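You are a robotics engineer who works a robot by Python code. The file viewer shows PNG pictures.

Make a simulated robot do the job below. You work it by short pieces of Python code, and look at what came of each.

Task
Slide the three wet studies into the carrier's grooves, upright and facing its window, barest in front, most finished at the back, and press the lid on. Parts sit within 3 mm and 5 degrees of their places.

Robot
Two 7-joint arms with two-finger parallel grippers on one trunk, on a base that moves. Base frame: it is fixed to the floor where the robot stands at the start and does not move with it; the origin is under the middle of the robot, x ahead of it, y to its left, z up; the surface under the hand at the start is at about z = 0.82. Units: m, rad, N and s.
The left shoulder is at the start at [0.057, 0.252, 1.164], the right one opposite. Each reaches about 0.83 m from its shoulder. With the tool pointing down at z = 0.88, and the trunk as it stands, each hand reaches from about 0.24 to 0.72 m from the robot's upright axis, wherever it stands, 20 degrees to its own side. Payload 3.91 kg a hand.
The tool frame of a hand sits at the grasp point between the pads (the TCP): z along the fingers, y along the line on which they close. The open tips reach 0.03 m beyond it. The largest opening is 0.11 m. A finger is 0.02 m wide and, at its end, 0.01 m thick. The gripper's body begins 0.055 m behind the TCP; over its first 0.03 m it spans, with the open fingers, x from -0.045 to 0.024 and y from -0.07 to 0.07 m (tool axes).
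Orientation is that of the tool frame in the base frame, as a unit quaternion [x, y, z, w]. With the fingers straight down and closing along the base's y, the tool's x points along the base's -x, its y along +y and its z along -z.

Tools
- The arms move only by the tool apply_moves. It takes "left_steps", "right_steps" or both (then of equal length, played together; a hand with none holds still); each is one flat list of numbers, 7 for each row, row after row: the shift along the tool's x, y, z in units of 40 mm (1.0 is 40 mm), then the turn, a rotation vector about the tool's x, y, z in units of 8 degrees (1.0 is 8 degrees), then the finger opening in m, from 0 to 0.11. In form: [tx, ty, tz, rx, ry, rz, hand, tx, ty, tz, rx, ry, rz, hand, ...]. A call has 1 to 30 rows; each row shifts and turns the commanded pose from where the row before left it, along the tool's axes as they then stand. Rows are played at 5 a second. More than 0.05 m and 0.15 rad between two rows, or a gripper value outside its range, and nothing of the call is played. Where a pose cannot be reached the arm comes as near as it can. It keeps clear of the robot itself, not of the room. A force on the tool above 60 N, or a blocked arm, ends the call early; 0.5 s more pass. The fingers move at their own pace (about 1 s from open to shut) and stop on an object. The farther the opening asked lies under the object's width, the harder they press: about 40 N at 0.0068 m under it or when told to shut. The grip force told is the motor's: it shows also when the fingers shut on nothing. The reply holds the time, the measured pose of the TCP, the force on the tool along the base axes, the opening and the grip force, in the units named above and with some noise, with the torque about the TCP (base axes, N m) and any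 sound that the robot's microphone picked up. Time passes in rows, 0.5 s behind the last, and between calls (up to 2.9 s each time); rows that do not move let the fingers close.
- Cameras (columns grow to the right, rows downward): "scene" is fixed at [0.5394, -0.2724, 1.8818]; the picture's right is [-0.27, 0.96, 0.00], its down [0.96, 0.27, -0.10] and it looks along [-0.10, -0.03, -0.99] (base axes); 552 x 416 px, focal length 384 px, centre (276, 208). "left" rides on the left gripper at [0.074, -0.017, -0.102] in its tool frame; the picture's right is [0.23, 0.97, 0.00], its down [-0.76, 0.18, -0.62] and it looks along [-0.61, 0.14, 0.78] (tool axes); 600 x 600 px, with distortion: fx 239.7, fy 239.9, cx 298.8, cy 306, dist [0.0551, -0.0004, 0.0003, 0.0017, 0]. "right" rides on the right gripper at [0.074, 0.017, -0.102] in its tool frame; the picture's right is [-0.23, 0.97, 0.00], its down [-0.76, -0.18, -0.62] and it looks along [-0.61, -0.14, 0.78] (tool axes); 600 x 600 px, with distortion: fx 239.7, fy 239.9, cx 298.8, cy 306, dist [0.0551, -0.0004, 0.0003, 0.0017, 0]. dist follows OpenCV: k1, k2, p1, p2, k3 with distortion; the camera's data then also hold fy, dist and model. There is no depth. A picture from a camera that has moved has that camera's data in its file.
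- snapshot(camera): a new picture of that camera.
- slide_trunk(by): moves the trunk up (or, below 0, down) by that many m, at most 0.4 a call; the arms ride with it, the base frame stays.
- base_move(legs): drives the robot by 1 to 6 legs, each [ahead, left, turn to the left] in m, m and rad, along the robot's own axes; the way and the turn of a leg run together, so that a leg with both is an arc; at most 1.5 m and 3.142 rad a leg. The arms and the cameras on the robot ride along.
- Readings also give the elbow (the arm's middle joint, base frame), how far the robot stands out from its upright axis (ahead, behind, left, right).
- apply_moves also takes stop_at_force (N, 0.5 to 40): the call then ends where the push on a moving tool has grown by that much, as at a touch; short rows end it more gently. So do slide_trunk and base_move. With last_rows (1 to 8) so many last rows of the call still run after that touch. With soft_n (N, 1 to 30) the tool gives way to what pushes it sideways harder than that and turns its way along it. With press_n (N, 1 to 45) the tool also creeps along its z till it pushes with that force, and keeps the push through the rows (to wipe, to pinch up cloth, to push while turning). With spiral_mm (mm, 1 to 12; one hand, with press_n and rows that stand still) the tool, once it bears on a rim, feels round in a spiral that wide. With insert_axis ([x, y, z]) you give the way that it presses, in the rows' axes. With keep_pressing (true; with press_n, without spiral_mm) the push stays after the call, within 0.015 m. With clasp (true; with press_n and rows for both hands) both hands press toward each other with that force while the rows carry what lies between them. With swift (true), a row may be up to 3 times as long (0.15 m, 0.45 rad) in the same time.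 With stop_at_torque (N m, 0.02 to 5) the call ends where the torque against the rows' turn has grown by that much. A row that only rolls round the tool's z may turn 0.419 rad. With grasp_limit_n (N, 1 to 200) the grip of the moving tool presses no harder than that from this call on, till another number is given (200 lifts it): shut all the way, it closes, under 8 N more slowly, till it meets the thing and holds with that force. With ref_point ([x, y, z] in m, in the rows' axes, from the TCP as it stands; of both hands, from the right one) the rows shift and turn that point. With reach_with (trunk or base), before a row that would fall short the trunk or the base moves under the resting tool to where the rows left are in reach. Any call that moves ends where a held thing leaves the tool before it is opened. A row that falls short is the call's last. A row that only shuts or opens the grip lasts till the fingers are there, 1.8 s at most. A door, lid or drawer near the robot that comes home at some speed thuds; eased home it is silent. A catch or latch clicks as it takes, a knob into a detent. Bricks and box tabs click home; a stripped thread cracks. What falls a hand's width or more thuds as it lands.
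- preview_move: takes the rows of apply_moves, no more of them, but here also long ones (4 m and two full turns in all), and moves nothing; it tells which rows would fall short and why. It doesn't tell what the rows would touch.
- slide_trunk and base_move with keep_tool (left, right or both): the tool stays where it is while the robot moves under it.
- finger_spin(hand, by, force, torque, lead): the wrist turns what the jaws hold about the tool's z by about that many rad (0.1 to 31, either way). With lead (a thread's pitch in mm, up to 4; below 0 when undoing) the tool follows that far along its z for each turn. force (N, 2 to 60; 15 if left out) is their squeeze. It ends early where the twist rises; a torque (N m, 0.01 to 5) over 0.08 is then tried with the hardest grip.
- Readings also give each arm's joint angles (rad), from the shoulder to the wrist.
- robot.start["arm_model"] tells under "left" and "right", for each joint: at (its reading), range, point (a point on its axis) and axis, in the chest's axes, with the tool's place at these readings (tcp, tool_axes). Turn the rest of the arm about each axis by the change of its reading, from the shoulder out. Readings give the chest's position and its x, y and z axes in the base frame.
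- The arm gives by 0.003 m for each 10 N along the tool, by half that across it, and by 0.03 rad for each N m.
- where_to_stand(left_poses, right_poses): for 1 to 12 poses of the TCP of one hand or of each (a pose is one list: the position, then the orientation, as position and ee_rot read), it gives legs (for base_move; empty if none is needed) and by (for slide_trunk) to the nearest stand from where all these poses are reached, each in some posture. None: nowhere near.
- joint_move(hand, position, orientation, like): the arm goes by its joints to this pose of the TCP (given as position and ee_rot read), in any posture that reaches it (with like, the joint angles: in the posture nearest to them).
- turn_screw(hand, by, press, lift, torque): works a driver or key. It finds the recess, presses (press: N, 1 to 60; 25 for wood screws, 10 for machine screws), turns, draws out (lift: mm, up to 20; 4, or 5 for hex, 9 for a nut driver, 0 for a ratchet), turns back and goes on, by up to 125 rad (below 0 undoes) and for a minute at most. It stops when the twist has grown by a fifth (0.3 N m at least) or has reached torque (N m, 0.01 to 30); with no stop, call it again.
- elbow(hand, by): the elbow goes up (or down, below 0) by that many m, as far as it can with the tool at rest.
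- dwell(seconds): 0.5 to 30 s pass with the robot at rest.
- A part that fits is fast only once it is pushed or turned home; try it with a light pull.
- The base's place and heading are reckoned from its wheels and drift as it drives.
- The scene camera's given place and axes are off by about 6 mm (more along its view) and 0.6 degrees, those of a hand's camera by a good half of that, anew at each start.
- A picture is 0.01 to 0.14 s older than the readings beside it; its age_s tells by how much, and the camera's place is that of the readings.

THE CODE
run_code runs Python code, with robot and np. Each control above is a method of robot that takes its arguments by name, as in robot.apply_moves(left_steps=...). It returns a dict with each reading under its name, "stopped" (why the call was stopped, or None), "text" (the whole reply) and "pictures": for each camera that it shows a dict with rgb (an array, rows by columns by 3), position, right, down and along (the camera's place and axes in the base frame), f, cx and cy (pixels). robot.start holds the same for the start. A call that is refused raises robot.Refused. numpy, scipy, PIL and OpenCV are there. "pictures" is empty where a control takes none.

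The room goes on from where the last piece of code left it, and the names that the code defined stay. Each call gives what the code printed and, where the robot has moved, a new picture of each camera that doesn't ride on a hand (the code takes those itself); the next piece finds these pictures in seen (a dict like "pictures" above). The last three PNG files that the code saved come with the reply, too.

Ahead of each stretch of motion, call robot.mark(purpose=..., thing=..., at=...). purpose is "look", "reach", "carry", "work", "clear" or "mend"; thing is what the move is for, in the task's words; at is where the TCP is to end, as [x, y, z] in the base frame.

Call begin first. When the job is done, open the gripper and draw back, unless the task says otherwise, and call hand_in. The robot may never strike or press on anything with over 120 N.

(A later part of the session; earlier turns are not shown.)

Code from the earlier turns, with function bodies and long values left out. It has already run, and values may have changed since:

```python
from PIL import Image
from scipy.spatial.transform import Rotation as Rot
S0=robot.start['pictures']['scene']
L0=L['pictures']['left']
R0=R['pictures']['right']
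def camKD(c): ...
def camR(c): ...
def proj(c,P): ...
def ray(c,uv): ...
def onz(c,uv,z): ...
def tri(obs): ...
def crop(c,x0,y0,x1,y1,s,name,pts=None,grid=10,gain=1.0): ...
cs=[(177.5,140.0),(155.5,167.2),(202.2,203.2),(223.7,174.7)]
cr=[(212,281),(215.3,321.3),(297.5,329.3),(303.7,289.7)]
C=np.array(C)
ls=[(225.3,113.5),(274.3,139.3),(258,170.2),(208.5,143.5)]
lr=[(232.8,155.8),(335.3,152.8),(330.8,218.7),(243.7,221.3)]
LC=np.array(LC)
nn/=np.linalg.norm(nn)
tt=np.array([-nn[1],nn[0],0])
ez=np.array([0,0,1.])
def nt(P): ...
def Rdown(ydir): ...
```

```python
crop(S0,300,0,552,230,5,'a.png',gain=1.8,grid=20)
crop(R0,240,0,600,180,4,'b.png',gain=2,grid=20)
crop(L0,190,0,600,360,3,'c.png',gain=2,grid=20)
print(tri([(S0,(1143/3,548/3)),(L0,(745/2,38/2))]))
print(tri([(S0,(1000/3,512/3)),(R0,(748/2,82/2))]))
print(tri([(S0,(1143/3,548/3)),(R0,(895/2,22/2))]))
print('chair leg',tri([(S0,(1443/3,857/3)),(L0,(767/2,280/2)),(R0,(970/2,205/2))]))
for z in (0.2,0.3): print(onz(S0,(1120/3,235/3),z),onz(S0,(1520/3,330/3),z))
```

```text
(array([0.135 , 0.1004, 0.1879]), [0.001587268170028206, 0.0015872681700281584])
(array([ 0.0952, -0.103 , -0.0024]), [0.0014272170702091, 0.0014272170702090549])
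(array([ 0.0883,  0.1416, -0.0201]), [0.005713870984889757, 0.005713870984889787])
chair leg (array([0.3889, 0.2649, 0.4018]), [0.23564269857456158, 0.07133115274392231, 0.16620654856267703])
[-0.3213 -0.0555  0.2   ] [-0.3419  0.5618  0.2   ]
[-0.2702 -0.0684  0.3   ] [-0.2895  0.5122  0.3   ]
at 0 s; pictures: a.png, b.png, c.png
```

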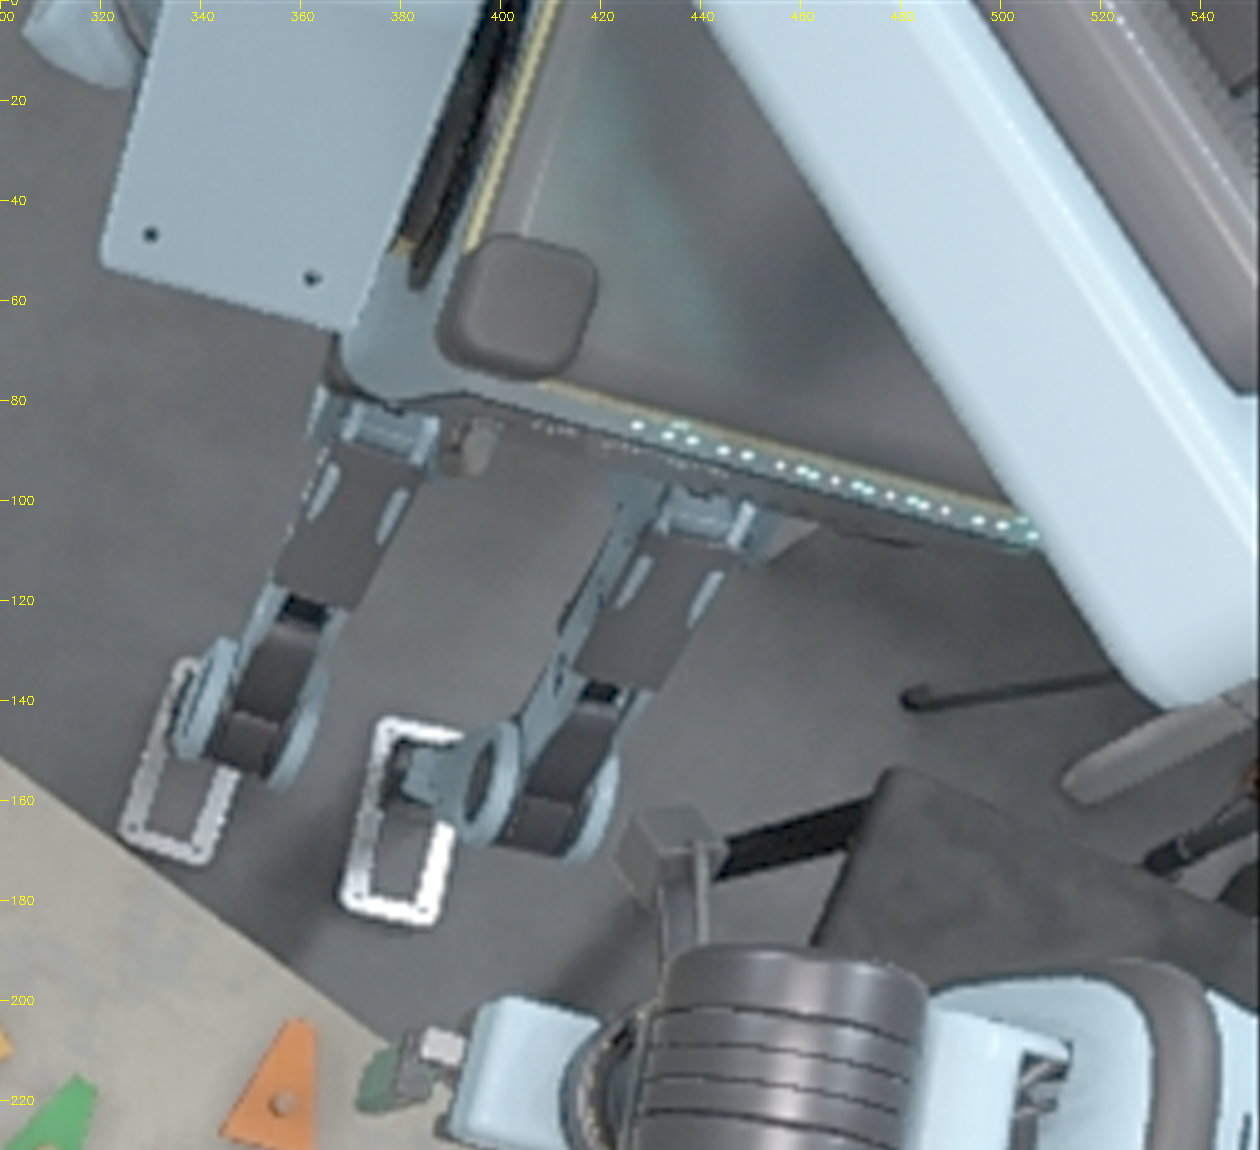

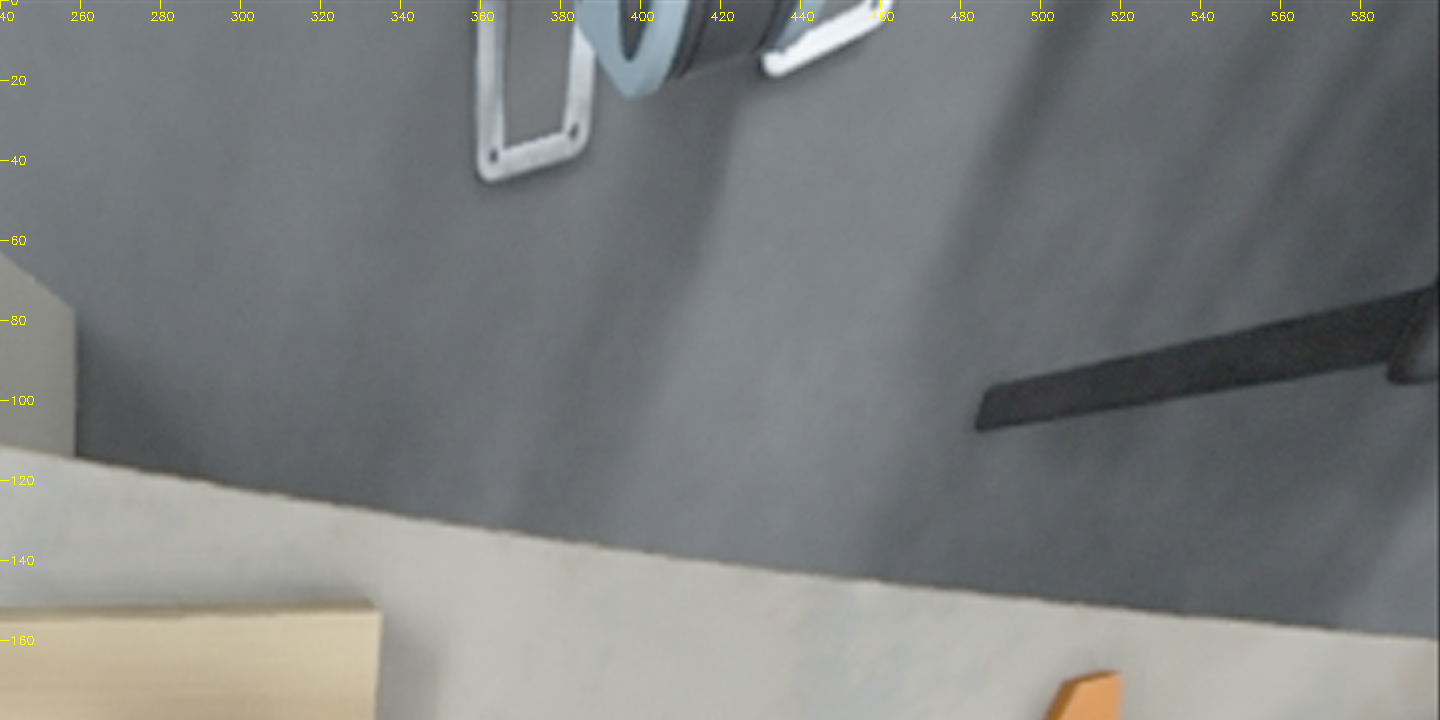

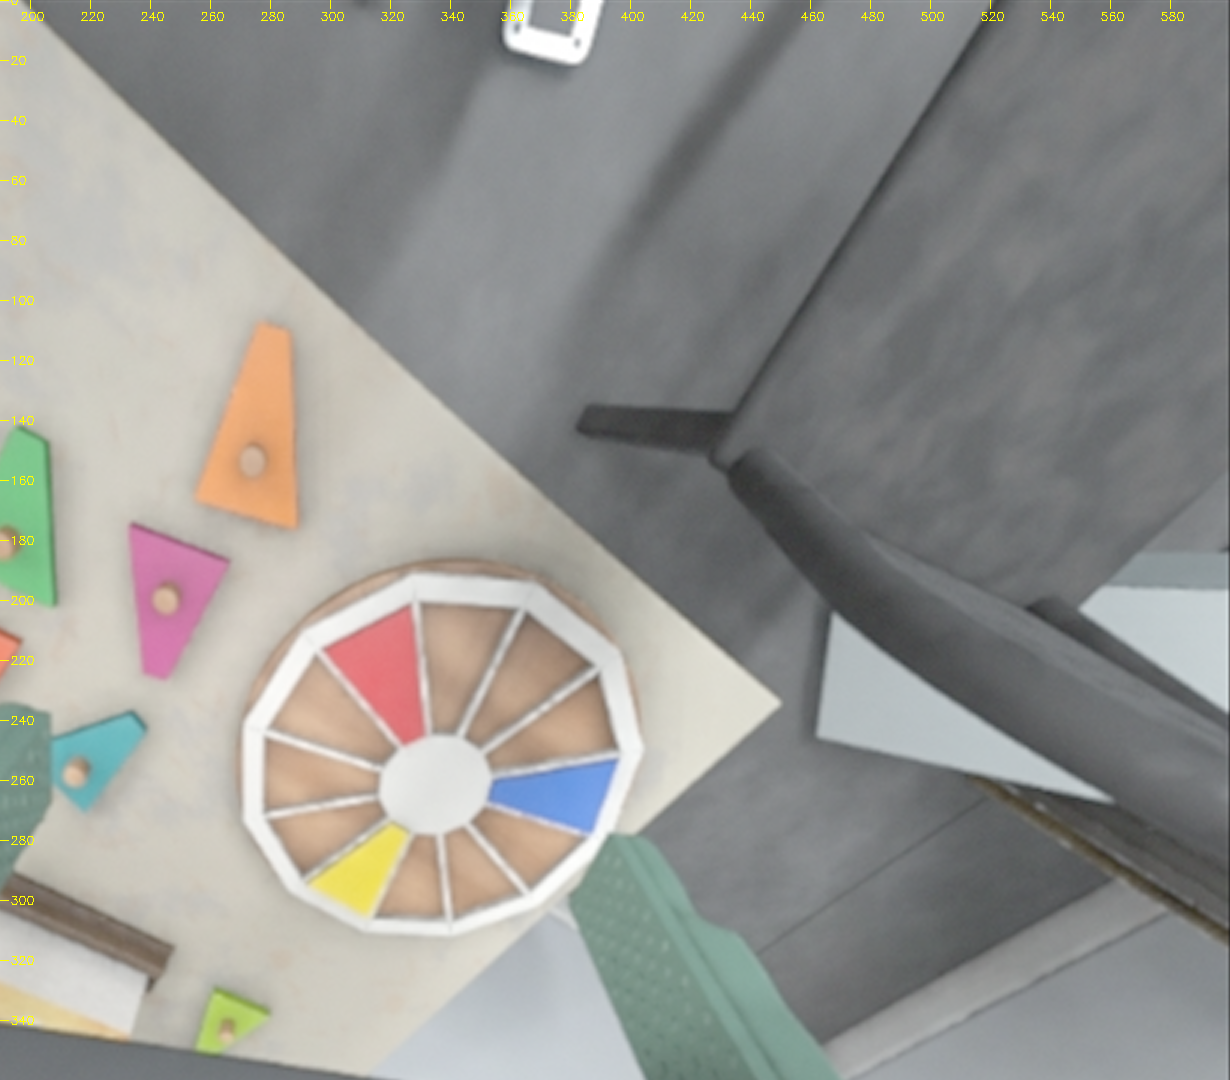

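```python
print('knee',tri([(S0,(345,150)),(R0,(415,12))]))
print('chair leg',tri([(S0,(428,176)),(L0,(383,141)),(R0,(485,102))]),tri([(L0,(383,141)),(R0,(485,102))]))
state=dict(robot.start)
def pose(hand,st=None):
    st=st or state
    return np.array(st[hand+'_position'],float),Rot.from_quat(st[hand+'_ee_rot'])
def rows_from(p0,R0_,way):
    out=[];p,Rr=np.array(p0,float),R0_
    for P,Q,g in way:
        d=Rr.inv().apply(np.array(P)-p)/0.04; w=(Rr.inv()*Q).as_rotvec()/np.radians(8)
        out+=list(map(float,d))+list(map(float,w))+[float(g)];p,Rr=np.array(P,float),Q
    return out
RB=Rdown(-nn);RA=Rdown(nn)
p0,r0=pose('right')
for sh in [(0.15,0),(0.18,0),(0.2,0),(0.18,0.03)]:
    s=np.array([*sh,0])
    way=[(np.array([0.5,-0.4,1.15]),RB,0.04),(np.array([0.74,-0.169,1.06])-s,RB,0.04),(np.array([0.74,-0.169,1.02])-s,RB,0.04),(np.array([0.74,-0.169,1.08])-s,RB,0.04),(np.array([0.55,-0.35,1.2])-s,RB,0.04),(np.array([0.40,-0.512,1.2])-s,RB,0.04),(np.array([0.40,-0.512,1.02])-s,RB,0.04),(np.array([0.29,-0.442,1.02])-s,RB,0.04),(np.array([0.29,-0.442,0.89])-s,RB,0.04)]
    r=robot.preview_move(right_steps=rows_from(p0,r0,way));print(sh,r['text'])
```

```text
knee (array([ 0.113 , -0.1219,  0.4498]), [0.0016227432160697824, 0.0016227432160697262])
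chair leg (array([0.2858, 0.0541, 0.7012]), [0.10381015808646979, 0.09390800000482516, 0.11504658307335669]) (array([ 0.3753,  0.3204, -0.0209]), [0.005744049311422648, 0.005744049311422618])
(0.15, 0) right hand would fall short: row 2, 3, 4, 8, 9 (row 2: joint 2 at its end (1 is at the shoulder); short by 0.042 m and 0.0 rad; the last pose is in reach with the trunk moved by 0.05 m; with reach_with the robot looks for a place from which the rows are in reach)
(0.18, 0) right hand would fall short: row 2, 3, 4, 8, 9 (row 2: joint 2 at its end (1 is at the shoulder); short by 0.017 m and 0.0 rad; the last pose is in reach with the trunk moved by -0.3 m; with reach_with the robot looks for a place from which the rows are in reach)
(0.2, 0) right hand would fall short: row 4, 8, 9 (row 4: joint 2 at its end (1 is at the shoulder); short by 0.038 m and 0.0 rad; the last pose is in reach with the trunk moved by -0.3 m; with reach_with the robot looks for a place from which the rows are in reach)
(0.18, 0.03) right hand would fall short: row 8, 9 (row 8: joint 4 at its end (1 is at the shoulder); short by 0.035 m and 0.0 rad; the last pose is in reach with the trunk moved by 0.05 m; with reach_with the robot looks for a place from which the rows are in reach)
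at 0 s; pictures: scene
```

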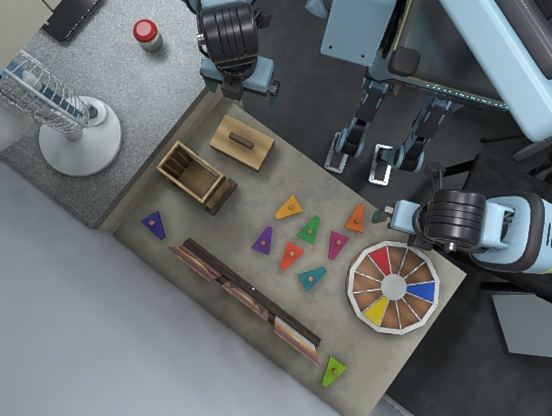

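```python
from scipy.optimize import least_squares
AM=robot.start['arm_model']
def fk(hand,q):
    m=AM[hand];Rm=np.eye(3);t=np.zeros(3);pts=[]
    for i in range(7):
        a=np.array(m['axis'][i]);a/=np.linalg.norm(a);p=np.array(m['point'][i])
        pts.append(Rm@p+t)
        Ri=Rot.from_rotvec(a*(q[i]-m['at'][i])).as_matrix()
        t=Rm@(p-Ri@p)+t;Rm=Rm@Ri
    return Rm@np.array(m['tcp'])+t,Rm@np.array(m['tool_axes']).T,np.array(pts)
CP=np.array(robot.start['chest position']);CA=np.array(robot.start['chest axes']).T
def ik(hand,P,Rr,stand,q0,cp=CP,ca=CA):
    Rz=Rot.from_euler('z',stand[2]).as_matrix();o=Rz@cp+np.array([stand[0],stand[1],stand[3] if len(stand)>3 else 0]);A=Rz@ca
    Pc=A.T@(np.array(P)-o);Rc=A.T@Rr.as_matrix()
    rg=np.array(AM[hand]['range'])
    def f(q):
        p,Rm,_=fk(hand,q)
        mar=np.minimum(q-rg[:,0],rg[:,1]-q)
        return np.r_[(p-Pc)*100,Rot.from_matrix(Rc.T@Rm).as_rotvec()*30,np.maximum(0,0.45-mar)*0.5,(q-q0)*0.01]
    s=least_squares(f,np.clip(q0,rg[:,0]+1e-3,rg[:,1]-1e-3),bounds=(rg[:,0],rg[:,1]),max_nfev=40)
    q=s.x;p,Rm,pts=fk(hand,q)
    return q,np.linalg.norm(p-Pc),np.minimum(q-rg[:,0],rg[:,1]-q),A@pts[3]+o
qr=np.array(robot.start['right_joint angles'])
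p,Rm,pts=fk('right',qr);print(CA@p+CP,CA@pts[3]+CP)
tg=dict(P3=[0.74,-0.169,1.02],P3u=[0.74,-0.169,1.09],P1=[0.63,-0.452,1.02],cu=[0.40,-0.512,1.2],c=[0.40,-0.512,1.02],lu=[0.29,-0.442,1.04],l=[0.29,-0.442,0.89])
for stand in [(0.18,0.03,0),(0.15,0.06,0),(0.18,0.08,0),(0.15,0.0,0.2),(0.15,0.05,0.2),(0.12,0.0,0.3),(0.15,0.05,0.1),(0.12,0.03,0.2)]:
    q=qr.copy();s=''
    for k,v in tg.items():
        q,e,m,el=ik('right',v,RB,stand,q);s+=f' {k}:{e*1000:.0f}mm j{m.argmin()+1} {m.min():.2f}|'
    print(stand,s)
print('seat corner',onz(S0,(478,153),0.45),onz(S0,(462,188),0.45),onz(L0,(430,152),0.45), 'cane/tripod',onz(S0,(482,139),0.0),onz(S0,(514,156),0.0))
```

```text
[ 0.274  -0.4164  1.1824] [-0.005  -0.5395  1.3223]
(0.18, 0.03, 0)  P3:0mm j2 0.01| P3u:0mm j2 0.00| P1:0mm j6 0.45| cu:35mm j6 0.00| c:0mm j6 0.16| lu:15mm j4 0.00| l:10mm j4 0.00|
(0.15, 0.06, 0)  P3:0mm j2 0.00| P3u:0mm j2 0.00| P1:0mm j6 0.45| cu:36mm j1 0.00| c:0mm j6 0.17| lu:0mm j4 0.05| l:0mm j4 0.07|
(0.18, 0.08, 0)  P3:0mm j2 0.11| P3u:0mm j2 0.10| P1:0mm j6 0.45| cu:36mm j1 0.00| c:0mm j6 0.15| lu:0mm j4 0.09| l:0mm j4 0.11|
(0.15, 0.0, 0.2)  P3:0mm j2 0.21| P3u:0mm j2 0.20| P1:0mm j6 0.29| cu:34mm j1 0.00| c:0mm j6 0.15| lu:27mm j4 0.00| l:22mm j4 0.00|
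(0.15, 0.05, 0.2)  P3:0mm j2 0.31| P3u:0mm j2 0.30| P1:0mm j6 0.27| cu:36mm j1 0.00| c:0mm j6 0.14| lu:0mm j4 0.04| l:0mm j4 0.06|
(0.12, 0.0, 0.3)  P3:0mm j2 0.31| P3u:0mm j2 0.30| P1:0mm j6 0.25| cu:34mm j1 0.00| c:0mm j6 0.15| lu:18mm j4 0.00| l:13mm j4 0.00|
(0.15, 0.05, 0.1)  P3:0mm j2 0.15| P3u:0mm j2 0.14| P1:0mm j6 0.45| cu:0mm j2 0.23| c:0mm j2 0.36| lu:0mm j2 0.00| l:0mm j4 0.04|
(0.12, 0.03, 0.2)  P3:0mm j2 0.21| P3u:0mm j2 0.20| P1:0mm j6 0.40| cu:0mm j2 0.18| c:0mm j2 0.28| lu:4mm j2 0.00| l:0mm j4 0.01|
seat corner [-0.0156  0.3691  0.45  ] [0.1324 0.3409 0.45  ] [0.3681 0.3149 0.45  ] cane/tripod [-0.2656  0.5741  0.    ] [-0.2244  0.7472  0.    ]
at 0 s; pictures: none, as the robot has not moved
```

```python
import time
def axrot(a,th):
    K=np.array([[0,-a[2],a[1]],[a[2],0,-a[0]],[-a[1],a[0],0]]);return np.eye(3)+np.sin(th)*K+(1-np.cos(th))*K@K
_M={h:(np.array(AM[h]['axis'])/np.linalg.norm(AM[h]['axis'],axis=1)[:,None],np.array(AM[h]['point']),np.array(AM[h]['at'])) for h in AM}
def fk(hand,q):
    ax,pt,at=_M[hand];Rm=np.eye(3);t=np.zeros(3);pts=[]
    for i in range(7):
        p=pt[i];pts.append(Rm@p+t);Ri=axrot(ax[i],q[i]-at[i]);t=Rm@(p-Ri@p)+t;Rm=Rm@Ri
    return Rm@np.array(AM[hand]['tcp'])+t,Rm@np.array(AM[hand]['tool_axes']).T,np.array(pts)
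tg=dict(P3=[0.74,-0.169,1.02],P3u=[0.74,-0.169,1.08],P1=[0.63,-0.452,1.02],P1u=[0.6,-0.452,1.15],cu=[0.40,-0.512,1.19],c=[0.40,-0.512,1.02],lu=[0.29,-0.442,1.04],l=[0.29,-0.442,0.89])
t0=time.time()
seeds=[qr,np.array([1.8,0.6,-1.0,1.5,1.8,-1.7,0.]),np.array([2.4,1.0,-0.5,2.0,2.2,-1.7,0.])]
for stand in [(0.15,0.08,0.1,0),(0.15,0.08,0.1,0.06),(0.15,0.10,0.0,0.06),(0.13,0.08,0.15,0.06),(0.17,0.12,0.0,0.06)]:
    s=''
    for k,v in tg.items():
        best=None
        for sd in seeds:
            q,e,m,el=ik('right',v,RB,stand,sd)
            sc=m.min()-e*100
            if best is None or sc>best[0]: best=(sc,q,e,m,el)
        _,q,e,m,el=best
        print(stand,k,f'{e*1000:.0f}mm j{m.argmin()+1} {m.min():.2f}',np.round(q,2),el)
print(time.time()-t0)
```

```text
(0.15, 0.08, 0.1, 0) P3 0mm j6 0.45 [ 2.19  0.81 -1.74  1.49  1.71 -1.56 -0.43] [ 0.4982 -0.3608  1.2098]
(0.15, 0.08, 0.1, 0) P3u 0mm j6 0.45 [ 2.43  0.77 -1.94  1.45  1.89 -1.56 -0.48] [ 0.4905 -0.3506  1.2646]
(0.15, 0.08, 0.1, 0) P1 0mm j6 0.36 [ 2.53  1.46 -2.03  1.58  1.63 -1.65 -0.99] [ 0.3242 -0.4851  1.1847]
(0.15, 0.08, 0.1, 0) P1u 0mm j6 0.45 [ 0.41  2.09 -0.02  1.55  2.09 -1.56 -1.12] [ 0.2916 -0.449   1.3292]
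(0.15, 0.08, 0.1, 0) cu 0mm j2 0.24 [ 1.3   2.33 -0.73  1.81  2.09 -1.73 -1.37] [ 0.1078 -0.4344  1.3178]
(0.15, 0.08, 0.1, 0) c 0mm j2 0.37 [ 1.79  2.2  -1.34  2.03  1.7  -1.57 -1.25] [ 0.0947 -0.4668  1.205 ]
(0.15, 0.08, 0.1, 0) lu 0mm j2 0.00 [ 1.98  2.57 -1.32  2.39  1.76 -1.74 -1.26] [-0.0098 -0.3955  1.1737]
(0.15, 0.08, 0.1, 0) l 0mm j4 0.14 [ 0.77  2.37 -1.57  2.38  1.56 -0.35 -1.08] [ 0.1826 -0.4243  1.3689]
(0.15, 0.08, 0.1, 0.06) P3 0mm j6 0.45 [ 1.95  0.83 -1.55  1.5   1.54 -1.56 -0.42] [ 0.5002 -0.3632  1.215 ]
(0.15, 0.08, 0.1, 0.06) P3u 0mm j6 0.45 [ 2.19  0.81 -1.74  1.49  1.71 -1.56 -0.43] [ 0.4982 -0.3608  1.2698]
(0.15, 0.08, 0.1, 0.06) P1 0mm j6 0.45 [ 1.69  1.48 -1.29  1.59  1.54 -1.56 -0.99] [ 0.3233 -0.4859  1.215 ]
(0.15, 0.08, 0.1, 0.06) P1u 0mm j6 0.12 [ 2.54  1.51 -1.8   1.64  1.62 -1.88 -0.97] [ 0.3092 -0.4891  1.2436]
(0.15, 0.08, 0.1, 0.06) cu 0mm j2 0.29 [ 1.45  2.27 -0.91  1.92  1.97 -1.66 -1.32] [ 0.1004 -0.4484  1.3422]
(0.15, 0.08, 0.1, 0.06) c 0mm j2 0.38 [ 1.88  2.18 -1.57  2.04  1.59 -1.47 -1.24] [ 0.096  -0.4695  1.2421]
(0.15, 0.08, 0.1, 0.06) lu 4mm j2 0.00 [ 2.13  2.57 -1.57  2.41  1.55 -1.72 -1.25] [-0.0066 -0.396   1.1871]
(0.15, 0.08, 0.1, 0.06) l 0mm j4 0.22 [ 0.64  2.16 -1.58  2.3   1.02 -0.25 -0.53] [ 0.2263 -0.4594  1.3816]
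(0.15, 0.1, 0.0, 0.06) P3 0mm j6 0.45 [ 1.96  0.69 -1.56  1.37  1.55 -1.56 -0.52] [ 0.4828 -0.3396  1.215 ]
(0.15, 0.1, 0.0, 0.06) P3u 0mm j6 0.45 [ 2.17  0.68 -1.73  1.36  1.72 -1.56 -0.53] [ 0.481  -0.3369  1.2697]
(0.15, 0.1, 0.0, 0.06) P1 0mm j6 0.45 [ 1.88  1.31 -1.48  1.45  1.54 -1.56 -1.06] [ 0.3217 -0.4652  1.2148]
(0.15, 0.1, 0.0, 0.06) P1u 0mm j6 0.49 [ 0.    1.99  0.37  1.51  1.96 -1.52 -1.11] [ 0.2914 -0.4513  1.3454]
(0.15, 0.1, 0.0, 0.06) cu 0mm j2 0.40 [ 1.21  2.17 -0.74  1.83  2.   -1.6  -1.35] [ 0.101  -0.4383  1.3595]
(0.15, 0.1, 0.0, 0.06) c 0mm j4 0.56 [ 1.8   2.   -1.5   1.95  1.61 -1.44 -1.25] [ 0.0971 -0.4663  1.2482]
(0.15, 0.1, 0.0, 0.06) lu 0mm j4 0.16 [ 1.96  2.39 -1.54  2.35  1.59 -1.56 -1.24] [-0.0158 -0.4007  1.2315]
(0.15, 0.1, 0.0, 0.06) l 0mm j4 0.28 [ 0.69  2.11 -1.43  2.24  1.33 -0.41 -0.86] [ 0.1717 -0.4527  1.365 ]
(0.13, 0.08, 0.15, 0.06) P3 0mm j6 0.45 [ 1.95  0.87 -1.55  1.46  1.54 -1.56 -0.45] [ 0.4944 -0.3559  1.215 ]
(0.13, 0.08, 0.15, 0.06) P3u 0mm j6 0.45 [ 2.2   0.85 -1.76  1.45  1.71 -1.56 -0.46] [ 0.4925 -0.3535  1.2698]
(0.13, 0.08, 0.15, 0.06) P1 0mm j6 0.45 [ 1.63  1.51 -1.23  1.55  1.55 -1.55 -1.01] [ 0.3226 -0.4793  1.2163]
(0.13, 0.08, 0.15, 0.06) P1u 0mm j6 0.10 [ 2.53  1.54 -1.78  1.6   1.6  -1.9  -0.99] [ 0.3099 -0.4828  1.2393]
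(0.13, 0.08, 0.15, 0.06) cu 0mm j2 0.28 [ 1.46  2.29 -0.94  1.89  1.96 -1.66 -1.32] [ 0.1006 -0.4483  1.3407]
(0.13, 0.08, 0.15, 0.06) c 0mm j2 0.36 [ 1.88  2.21 -1.57  2.01  1.59 -1.46 -1.24] [ 0.0964 -0.4685  1.2443]
(0.13, 0.08, 0.15, 0.06) lu 7mm j2 0.00 [ 2.18  2.57 -1.57  2.38  1.54 -1.77 -1.23] [-0.0008 -0.403   1.176 ]
(0.13, 0.08, 0.15, 0.06) l 0mm j4 0.24 [ 0.63  2.17 -1.6   2.28  1.04 -0.22 -0.53] [ 0.2333 -0.4541  1.3832]
(0.17, 0.12, 0.0, 0.06) P3 0mm j6 0.45 [ 1.95  0.78 -1.55  1.47  1.54 -1.56 -0.5 ] [ 0.4852 -0.3431  1.215 ]
(0.17, 0.12, 0.0, 0.06) P3u 0mm j6 0.45 [ 2.19  0.76 -1.73  1.46  1.71 -1.56 -0.51] [ 0.4835 -0.3406  1.2698]
(0.17, 0.12, 0.0, 0.06) P1 0mm j6 0.45 [ 1.85  1.37 -1.44  1.47  1.54 -1.56 -1.1 ] [ 0.3214 -0.4519  1.2148]
(0.17, 0.12, 0.0, 0.06) P1u 0mm j6 0.46 [ 0.13  1.94  0.27  1.52  1.93 -1.54 -1.15] [ 0.2916 -0.4389  1.3383]
(0.17, 0.12, 0.0, 0.06) cu 0mm j2 0.37 [ 1.27  2.19 -0.81  1.8   1.98 -1.61 -1.43] [ 0.108  -0.415   1.3556]
(0.17, 0.12, 0.0, 0.06) c 0mm j2 0.52 [ 1.83  2.05 -1.53  1.91  1.61 -1.45 -1.34] [ 0.1019 -0.4407  1.2463]
(0.17, 0.12, 0.0, 0.06) lu 0mm j2 0.12 [ 1.97  2.45 -1.54  2.3   1.59 -1.57 -1.34] [-0.0095 -0.3677  1.2312]
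(0.17, 0.12, 0.0, 0.06) l 0mm j4 0.33 [ 0.91  2.13 -1.61  2.19  1.43 -0.46 -1.07] [ 0.1551 -0.4296  1.3574]
11.87560772895813
at 0 s; pictures: none, as the robot has not moved
```

```python
def W(n,t,z): return n*nn+t*tt+z*ez
def cycle():
    w=[W(0.70,0.02,1.10),W(0.751,0.112,1.06),W(0.751,0.112,1.02),W(0.751,0.112,1.065),W(0.70,-0.1,1.15) ,W(0.62,-0.28,1.19),W(0.56,-0.332,1.19),W(0.56,-0.332,1.02),W(0.56,-0.332,1.07),
       W(0.751,-0.192,1.06),W(0.751,-0.192,1.02),W(0.751,-0.192,1.065),W(0.68,-0.26,1.19),W(0.58,-0.332,1.19),W(0.58,-0.332,1.02),W(0.58,-0.332,1.07),
       W(0.745,-0.04,1.06),W(0.745,-0.04,1.02),W(0.745,-0.04,1.065),W(0.68,-0.26,1.19),W(0.6,-0.332,1.19),W(0.6,-0.332,1.02),W(0.6,-0.332,1.07),W(0.43,-0.306,1.04),W(0.43,-0.306,0.89),W(0.43,-0.306,1.09),W(0.58,-0.332,1.09)]
    return w
for st in [(0.15,0.06,0,0.0),(0.15,0.06,0,0.06),(0.16,0.07,0,0.08),(0.14,0.07,0,0.06),(0.17,0.06,0,0.06),(0.15,0.1,0,0.06)]:
    s=np.array([st[0],st[1],st[3]])
    way=[(P-s,RB,0.04) for P in cycle()]
    try:
        r=robot.preview_move(right_steps=rows_from(p0,r0,way));print(st,r['text'])
    except robot.Refused as e: print(e)
```

```text
(0.15, 0.06, 0, 0.0) right hand would fall short: row 13, 14, 15, 16, 17, 20, 21, 22 (row 13: joint 1, 6 at its end (1 is at the shoulder); short by 0.015 m and 0.0 rad; another posture of the arm reaches the last pose; with reach_with the robot looks for a place from which the rows are in reach)
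(0.15, 0.06, 0, 0.06) right hand would fall short: row 6, 14, 15, 21, 22 (row 6: joint 6 at its end (1 is at the shoulder); short by 0.039 m and 0.0 rad; another posture of the arm reaches the last pose; with reach_with the robot looks for a place from which the rows are in reach)
(0.16, 0.07, 0, 0.08) every row is in reach
(0.14, 0.07, 0, 0.06) right hand would fall short: row 6, 21, 22 (row 6: joint 6 at its end (1 is at the shoulder); short by 0.033 m and 0.0 rad; another posture of the arm reaches the last pose; with reach_with the robot looks for a place from which the rows are in reach)
(0.17, 0.06, 0, 0.06) right hand would fall short: row 6, 7, 14 (row 6: joint 6 at its end (1 is at the shoulder); short by 0.059 m and 0.0 rad; another posture of the arm reaches the last pose; with reach_with the robot looks for a place from which the rows are in reach)
(0.15, 0.1, 0, 0.06) right hand would fall short: row 6, 21, 22 (row 6: joint 6 at its end (1 is at the shoulder); short by 0.051 m and 0.0 rad; another posture of the arm reaches the last pose; with reach_with the robot looks for a place from which the rows are in reach)
at 0 s; pictures: scene
```

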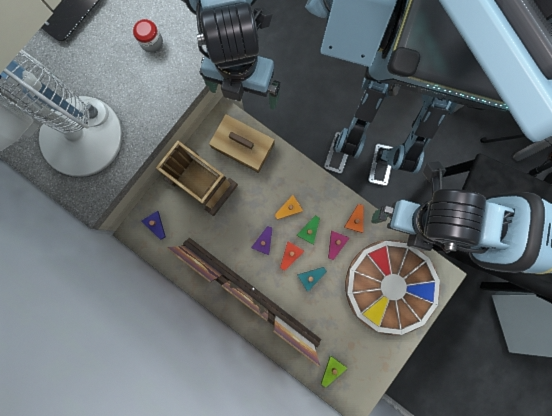

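```python
crop(S0,0,0,200,200,6,'a.png',gain=1.2,grid=20)
crop(R0,0,200,200,520,4,'b.png',gain=1.2,grid=20)
for z in (1.2,1.3,1.4,1.5): print(z,nt(onz(S0,(0,68),z)),nt(onz(S0,(52,11),z)))
print(nt(S0['position']))
```

```text
1.2 [ 0.6474 -0.6659  1.2   ] [ 0.5037 -0.6623  1.2   ]
1.3 [ 0.6407 -0.5766  1.3   ] [ 0.518  -0.5736  1.3   ]
1.4 [ 0.6339 -0.4874  1.4   ] [ 0.5324 -0.4849  1.4   ]
1.5 [ 0.6272 -0.3982  1.5   ] [ 0.5467 -0.3962  1.5   ]
[ 0.6015 -0.0575  1.8818]
at 0 s; pictures: a.png, b.png
```

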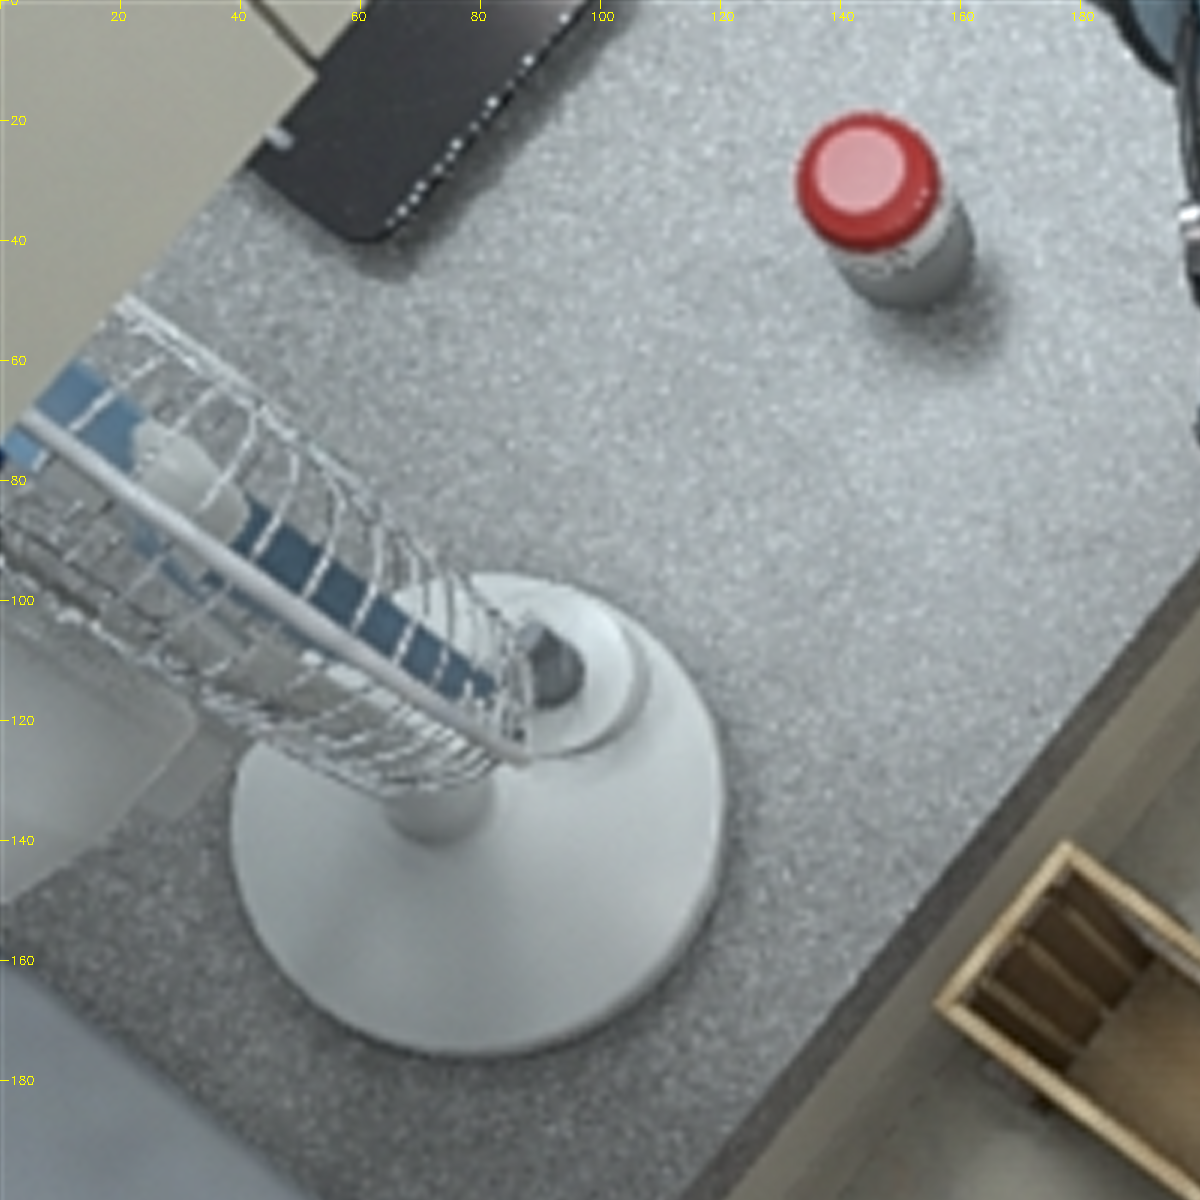

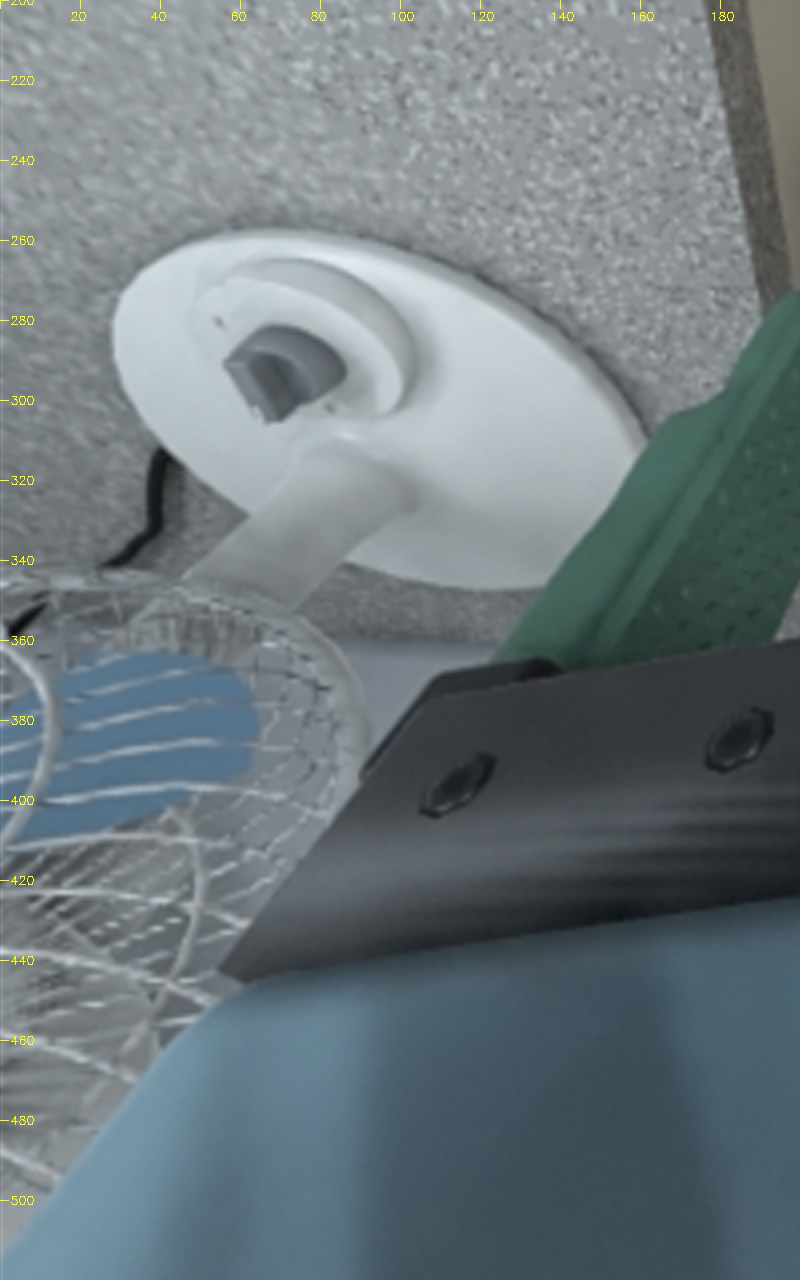

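```python
robot.mark(purpose='reach',thing='barest study',at=[0.74,-0.169,1.02])
r=robot.slide_trunk(by=0.08);state=r;print(r['text'])
```

```text
clock: 1.5
left_position: [0.4307, -0.0415, 1.2242]
left_ee_rot: [0.0, 1.0, 0.0, -0.002]
left_force: [-1.3, -0.1, 0.5]
left_wrist_torque: [0.03, 0.0, 0.01]
left_gripper_width: 0.1102
left_gripper_force: 0.0
left_joint angles: [1.798, 0.0, -1.136, 1.351, 1.541, -2.009, 1.36]
left_elbow: [0.3458, 0.2247, 1.2864]
right_position: [0.2748, -0.4181, 1.2612]
right_ee_rot: [0.0, 1.0, 0.002, -0.002]
right_force: [0.1, 0.0, 0.2]
right_wrist_torque: [0.0, 0.05, 0.0]
right_gripper_width: 0.11
right_gripper_force: 0.1
right_joint angles: [0.442, 2.04, 0.101, 2.107, 2.169, -1.656, 0.522]
right_elbow: [-0.0017, -0.5443, 1.408]
trunk travel left (down, up): [-0.505, 0.009]
robot x, y, heading: [-0.0012, -0.0045, -0.002]
stands out: [0.476, 0.28, 0.316, 0.627]
chest position: [-0.0077, 0.0, 1.2547]
chest axes: [[0.9865, 0.0001, -0.1639], [-0.0001, 1.0, 0.0002], [0.1639, -0.0001, 0.9865]]
at 2 s; pictures: scene
```

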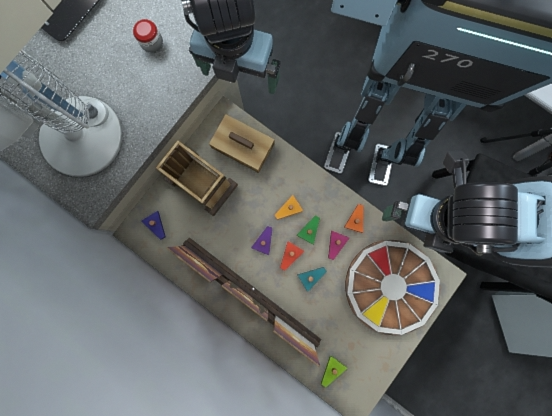

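```python
R1=robot.snapshot(camera='right')['pictures']['right'];L1=robot.snapshot(camera='left')['pictures']['left'];S1=robot.snapshot(camera='scene')['pictures']['scene']
p0,r0=pose('right')
def cycle():
    w=[W(0.751,0.112,1.06),W(0.751,0.112,1.02),W(0.751,0.112,1.065),W(0.70,-0.1,1.15) ,W(0.62,-0.28,1.19),W(0.56,-0.332,1.19),W(0.56,-0.332,1.02),W(0.56,-0.332,1.06),
       W(0.751,-0.192,1.06),W(0.751,-0.192,1.02),W(0.751,-0.192,1.065),W(0.68,-0.26,1.19),W(0.58,-0.332,1.19),W(0.58,-0.332,1.02),W(0.58,-0.332,1.06),
       W(0.745,-0.04,1.06),W(0.745,-0.04,1.02),W(0.745,-0.04,1.065),W(0.68,-0.26,1.19),W(0.6,-0.332,1.19),W(0.6,-0.332,1.02),W(0.6,-0.332,1.06),W(0.43,-0.306,1.04),W(0.43,-0.306,0.89),W(0.43,-0.306,1.09),W(0.58,-0.332,1.09)]
    return w
for st in [(0.2,0.07),(0.21,0.06),(0.19,0.06),(0.22,0.08),(0.18,0.08),(0.2,0.04),(0.23,0.06)]:
    s=np.array([st[0],st[1],0])
    way=[(P-s,RB,0.04) for P in cycle()]
    try:
        r=robot.preview_move(right_steps=rows_from(p0,r0,way));print(st,r['text'])
    except robot.Refused as e: print(e)
Image.fromarray(np.hstack([L1['rgb'],R1['rgb']])).resize((1800,900),Image.LANCZOS).save('a.png')
```

```text
(0.2, 0.07) right hand would fall short: row 2, 6, 13 (row 2: joint 1, 2 at its end (1 is at the shoulder); short by 0.011 m and 0.0 rad; another posture of the arm reaches the last pose; with reach_with the robot looks for a place from which the rows are in reach)
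(0.21, 0.06) right hand would fall short: row 2, 6, 13 (row 2: joint 1, 2 at its end (1 is at the shoulder); short by 0.007 m and 0.0 rad; another posture of the arm reaches the last pose; with reach_with the robot looks for a place from which the rows are in reach)
(0.19, 0.06) right hand would fall short: row 1, 2, 3, 6 (row 1: joint 1, 2 at its end (1 is at the shoulder); short by 0.009 m and 0.017 rad; another posture of the arm reaches the last pose; with reach_with the robot looks for a place from which the rows are in reach)
(0.22, 0.08) right hand would fall short: row 6, 13, 20 (row 6: joint 1, 6 at its end (1 is at the shoulder); short by 0.05 m and 0.0 rad; another posture of the arm reaches the last pose; with reach_with the robot looks for a place from which the rows are in reach)
(0.18, 0.08) right hand would fall short: row 1, 2, 3, 6 (row 1: joint 1, 2 at its end (1 is at the shoulder); short by 0.006 m and 0.017 rad; another posture of the arm reaches the last pose; with reach_with the robot looks for a place from which the rows are in reach)
(0.2, 0.04) right hand would fall short: row 1, 2, 3, 6, 23, 25 (row 1: joint 1, 2 at its end (1 is at the shoulder); short by 0.013 m and 0.035 rad; another posture of the arm reaches the last pose; with reach_with the robot looks for a place from which the rows are in reach)
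(0.23, 0.06) right hand would fall short: row 6, 13, 20, 25 (row 6: joint 1, 6 at its end (1 is at the shoulder); short by 0.059 m and 0.0 rad; another posture of the arm reaches the last pose; with reach_with the robot looks for a place from which the rows are in reach)
at 2 s; pictures: scene, a.png
```

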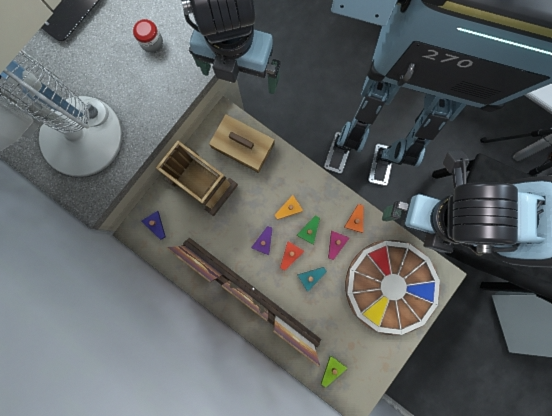

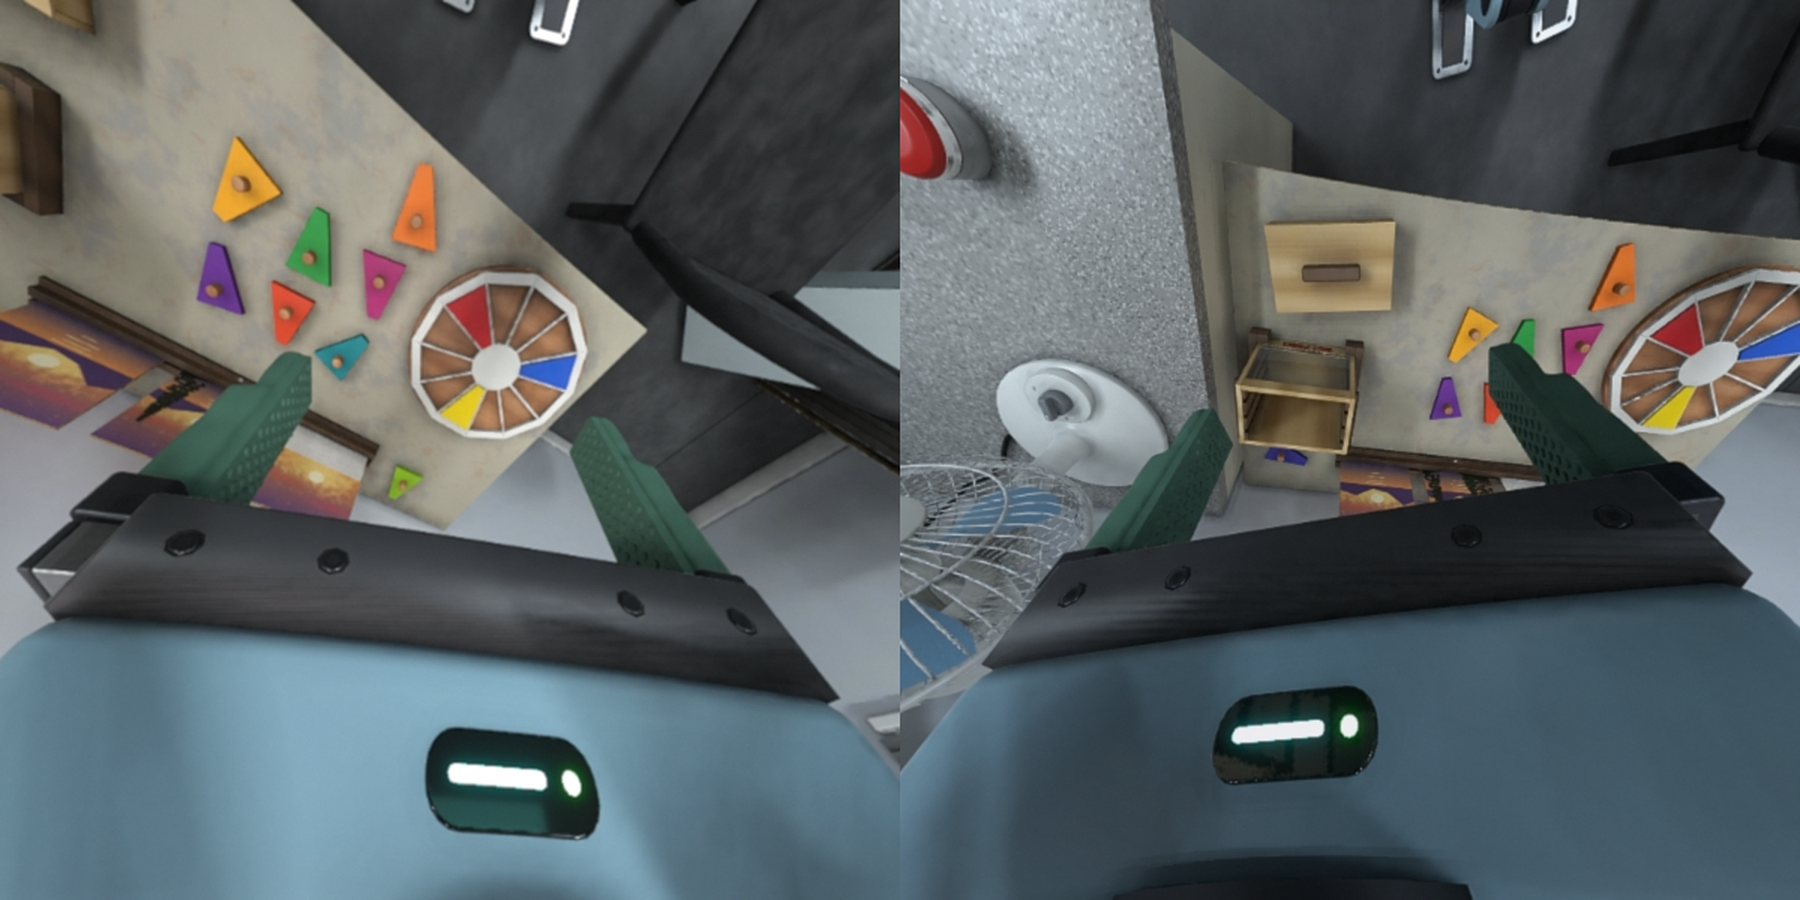

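```python
import re
def cycle():
    w=[W(0.751,0.112,1.06),W(0.751,0.112,1.02),W(0.751,0.112,1.06),W(0.72,0.03,1.17) ,W(0.62,-0.28,1.19),W(0.56,-0.332,1.19),W(0.56,-0.332,1.02),W(0.56,-0.332,1.05),
       W(0.751,-0.192,1.05),W(0.751,-0.192,1.02),W(0.751,-0.192,1.06),W(0.70,-0.23,1.19),W(0.58,-0.332,1.19),W(0.58,-0.332,1.02),W(0.58,-0.332,1.05),
       W(0.745,-0.04,1.05),W(0.745,-0.04,1.02),W(0.745,-0.04,1.06),W(0.71,-0.12,1.19),W(0.6,-0.332,1.19),W(0.6,-0.332,1.02),W(0.6,-0.332,1.05),W(0.43,-0.306,1.04),W(0.43,-0.306,0.89),W(0.43,-0.306,1.09),W(0.58,-0.332,1.09)]
    return w
def prev_stand(st,Rr=RB):
    Rz=Rot.from_euler('z',-st[2]);s=np.array([st[0],st[1],0])
    way=[(Rz.apply(P-s),Rz*Rr,0.04) for P in cycle()]
    try: return robot.preview_move(right_steps=rows_from(p0,r0,way))['text']
    except robot.Refused as e: return 'REF '+str(e)
t0=time.time()
for h in (-0.35,-0.2,0.0,0.15):
  for x in (0.17,0.21,0.25):
    for y in (0.03,0.08):
        tx=prev_stand((x,y,h));print((x,y,h),tx[:130].replace('right hand would fall short: ','').replace('(1 is at the shoulder)',''))
    if time.time()-t0>100:break
print(time.time()-t0)
```

```text
(0.17, 0.03, -0.35) row 1, 2, 3, 4, 5, 9, 10, 11, 16, 17, 18, 19 (row 1: joint 1, 2 at its end ; sh
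(0.17, 0.08, -0.35) row 1, 2, 3, 4, 5, 9, 10, 11, 16, 17, 18, 19 (row 1: joint 1, 2 at its end ; sh
(0.21, 0.03, -0.35) row 1, 2, 3, 4, 5, 16, 17, 18, 19 (row 1: joint 1, 2 at its end ; short by 0.19
(0.21, 0.08, -0.35) row 1, 2, 3, 4, 5, 16, 17, 18, 19 (row 1: joint 1, 2 at its end ; short by 0.16
(0.25, 0.03, -0.35) row 1, 2, 3, 4, 5, 16, 17, 18 (row 1: the arm would meet the other arm; short by 0.175 m and 0.524 ra
(0.25, 0.08, -0.35) row 1, 2, 3, 4, 16, 17, 18 (row 1: joint 1, 2 at its end ; short by 0.128 m and
(0.17, 0.03, -0.2) row 1, 2, 3, 4, 5, 16, 17, 18 (row 1: joint 1, 2 at its end ; short by 0.148 m 
(0.17, 0.08, -0.2) row 1, 2, 3, 4, 16, 17, 18 (row 1: joint 1, 2 at its end ; short by 0.12 m and 
(0.21, 0.03, -0.2) row 1, 2, 3, 4, 23, 25 (row 1: joint 1, 2 at its end ; short by 0.116 m and 0.3
(0.21, 0.08, -0.2) row 1, 2, 3, 4 (row 1: joint 1, 2 at its end ; short by 0.086 m and 0.262 rad; 
(0.25, 0.03, -0.2) row 1, 2, 3, 4, 23, 24, 25, 26 (row 1: joint 1, 2 at its end ; short by 0.086 m
(0.25, 0.08, -0.2) row 1, 2, 3, 4 (row 1: joint 1, 2 at its end ; short by 0.052 m and 0.175 rad; 
(0.17, 0.03, 0.0) row 1, 2, 3, 4, 23, 25 (row 1: joint 1, 2 at its end ; short by 0.045 m and 0.1
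(0.17, 0.08, 0.0) row 1, 2, 3 (row 1: joint 1, 2 at its end ; short by 0.014 m and 0.035 rad; ano
(0.21, 0.03, 0.0) row 1, 2, 3, 6, 13, 23, 24, 25, 26 (row 1: joint 1, 2 at its end ; short by 0.0
(0.21, 0.08, 0.0) row 6, 13 (row 6: joint 1, 6 at its end ; short by 0.04 m and 0.0 rad; another 
(0.25, 0.03, 0.0) row 6, 13, 20, 23, 24, 25, 26 (row 6: joint 1, 6 at its end ; short by 0.061 m 
(0.25, 0.08, 0.0) row 6, 13, 20 (row 6: joint 1, 6 at its end ; short by 0.081 m and 0.0 rad; ano
(0.17, 0.03, 0.15) row 6, 13, 20, 23, 24, 25, 26 (row 6: joint 1, 6 at its end ; short by 0.079 m 
(0.17, 0.08, 0.15) row 5, 6, 13, 20 (row 5: joint 1, 6 at its end ; short by 0.023 m and 0.0 rad; 
(0.21, 0.03, 0.15) row 5, 6, 13, 20, 23, 24, 25, 26 (row 5: joint 1, 6 at its end ; short by 0.031
(0.21, 0.08, 0.15) row 23, 25, 26 (row 23: joint 2 at its end ; short by 0.049 m and 0.0 rad; anot
(0.25, 0.03, 0.15) row 23, 24, 25, 26 (row 23: joint 2 at its end ; short by 0.101 m and 0.0 rad; 
(0.25, 0.08, 0.15) row 23, 25, 26 (row 23: joint 2 at its end ; short by 0.091 m and 0.0 rad; anot
15.426828384399414
at 2 s; pictures: scene
```

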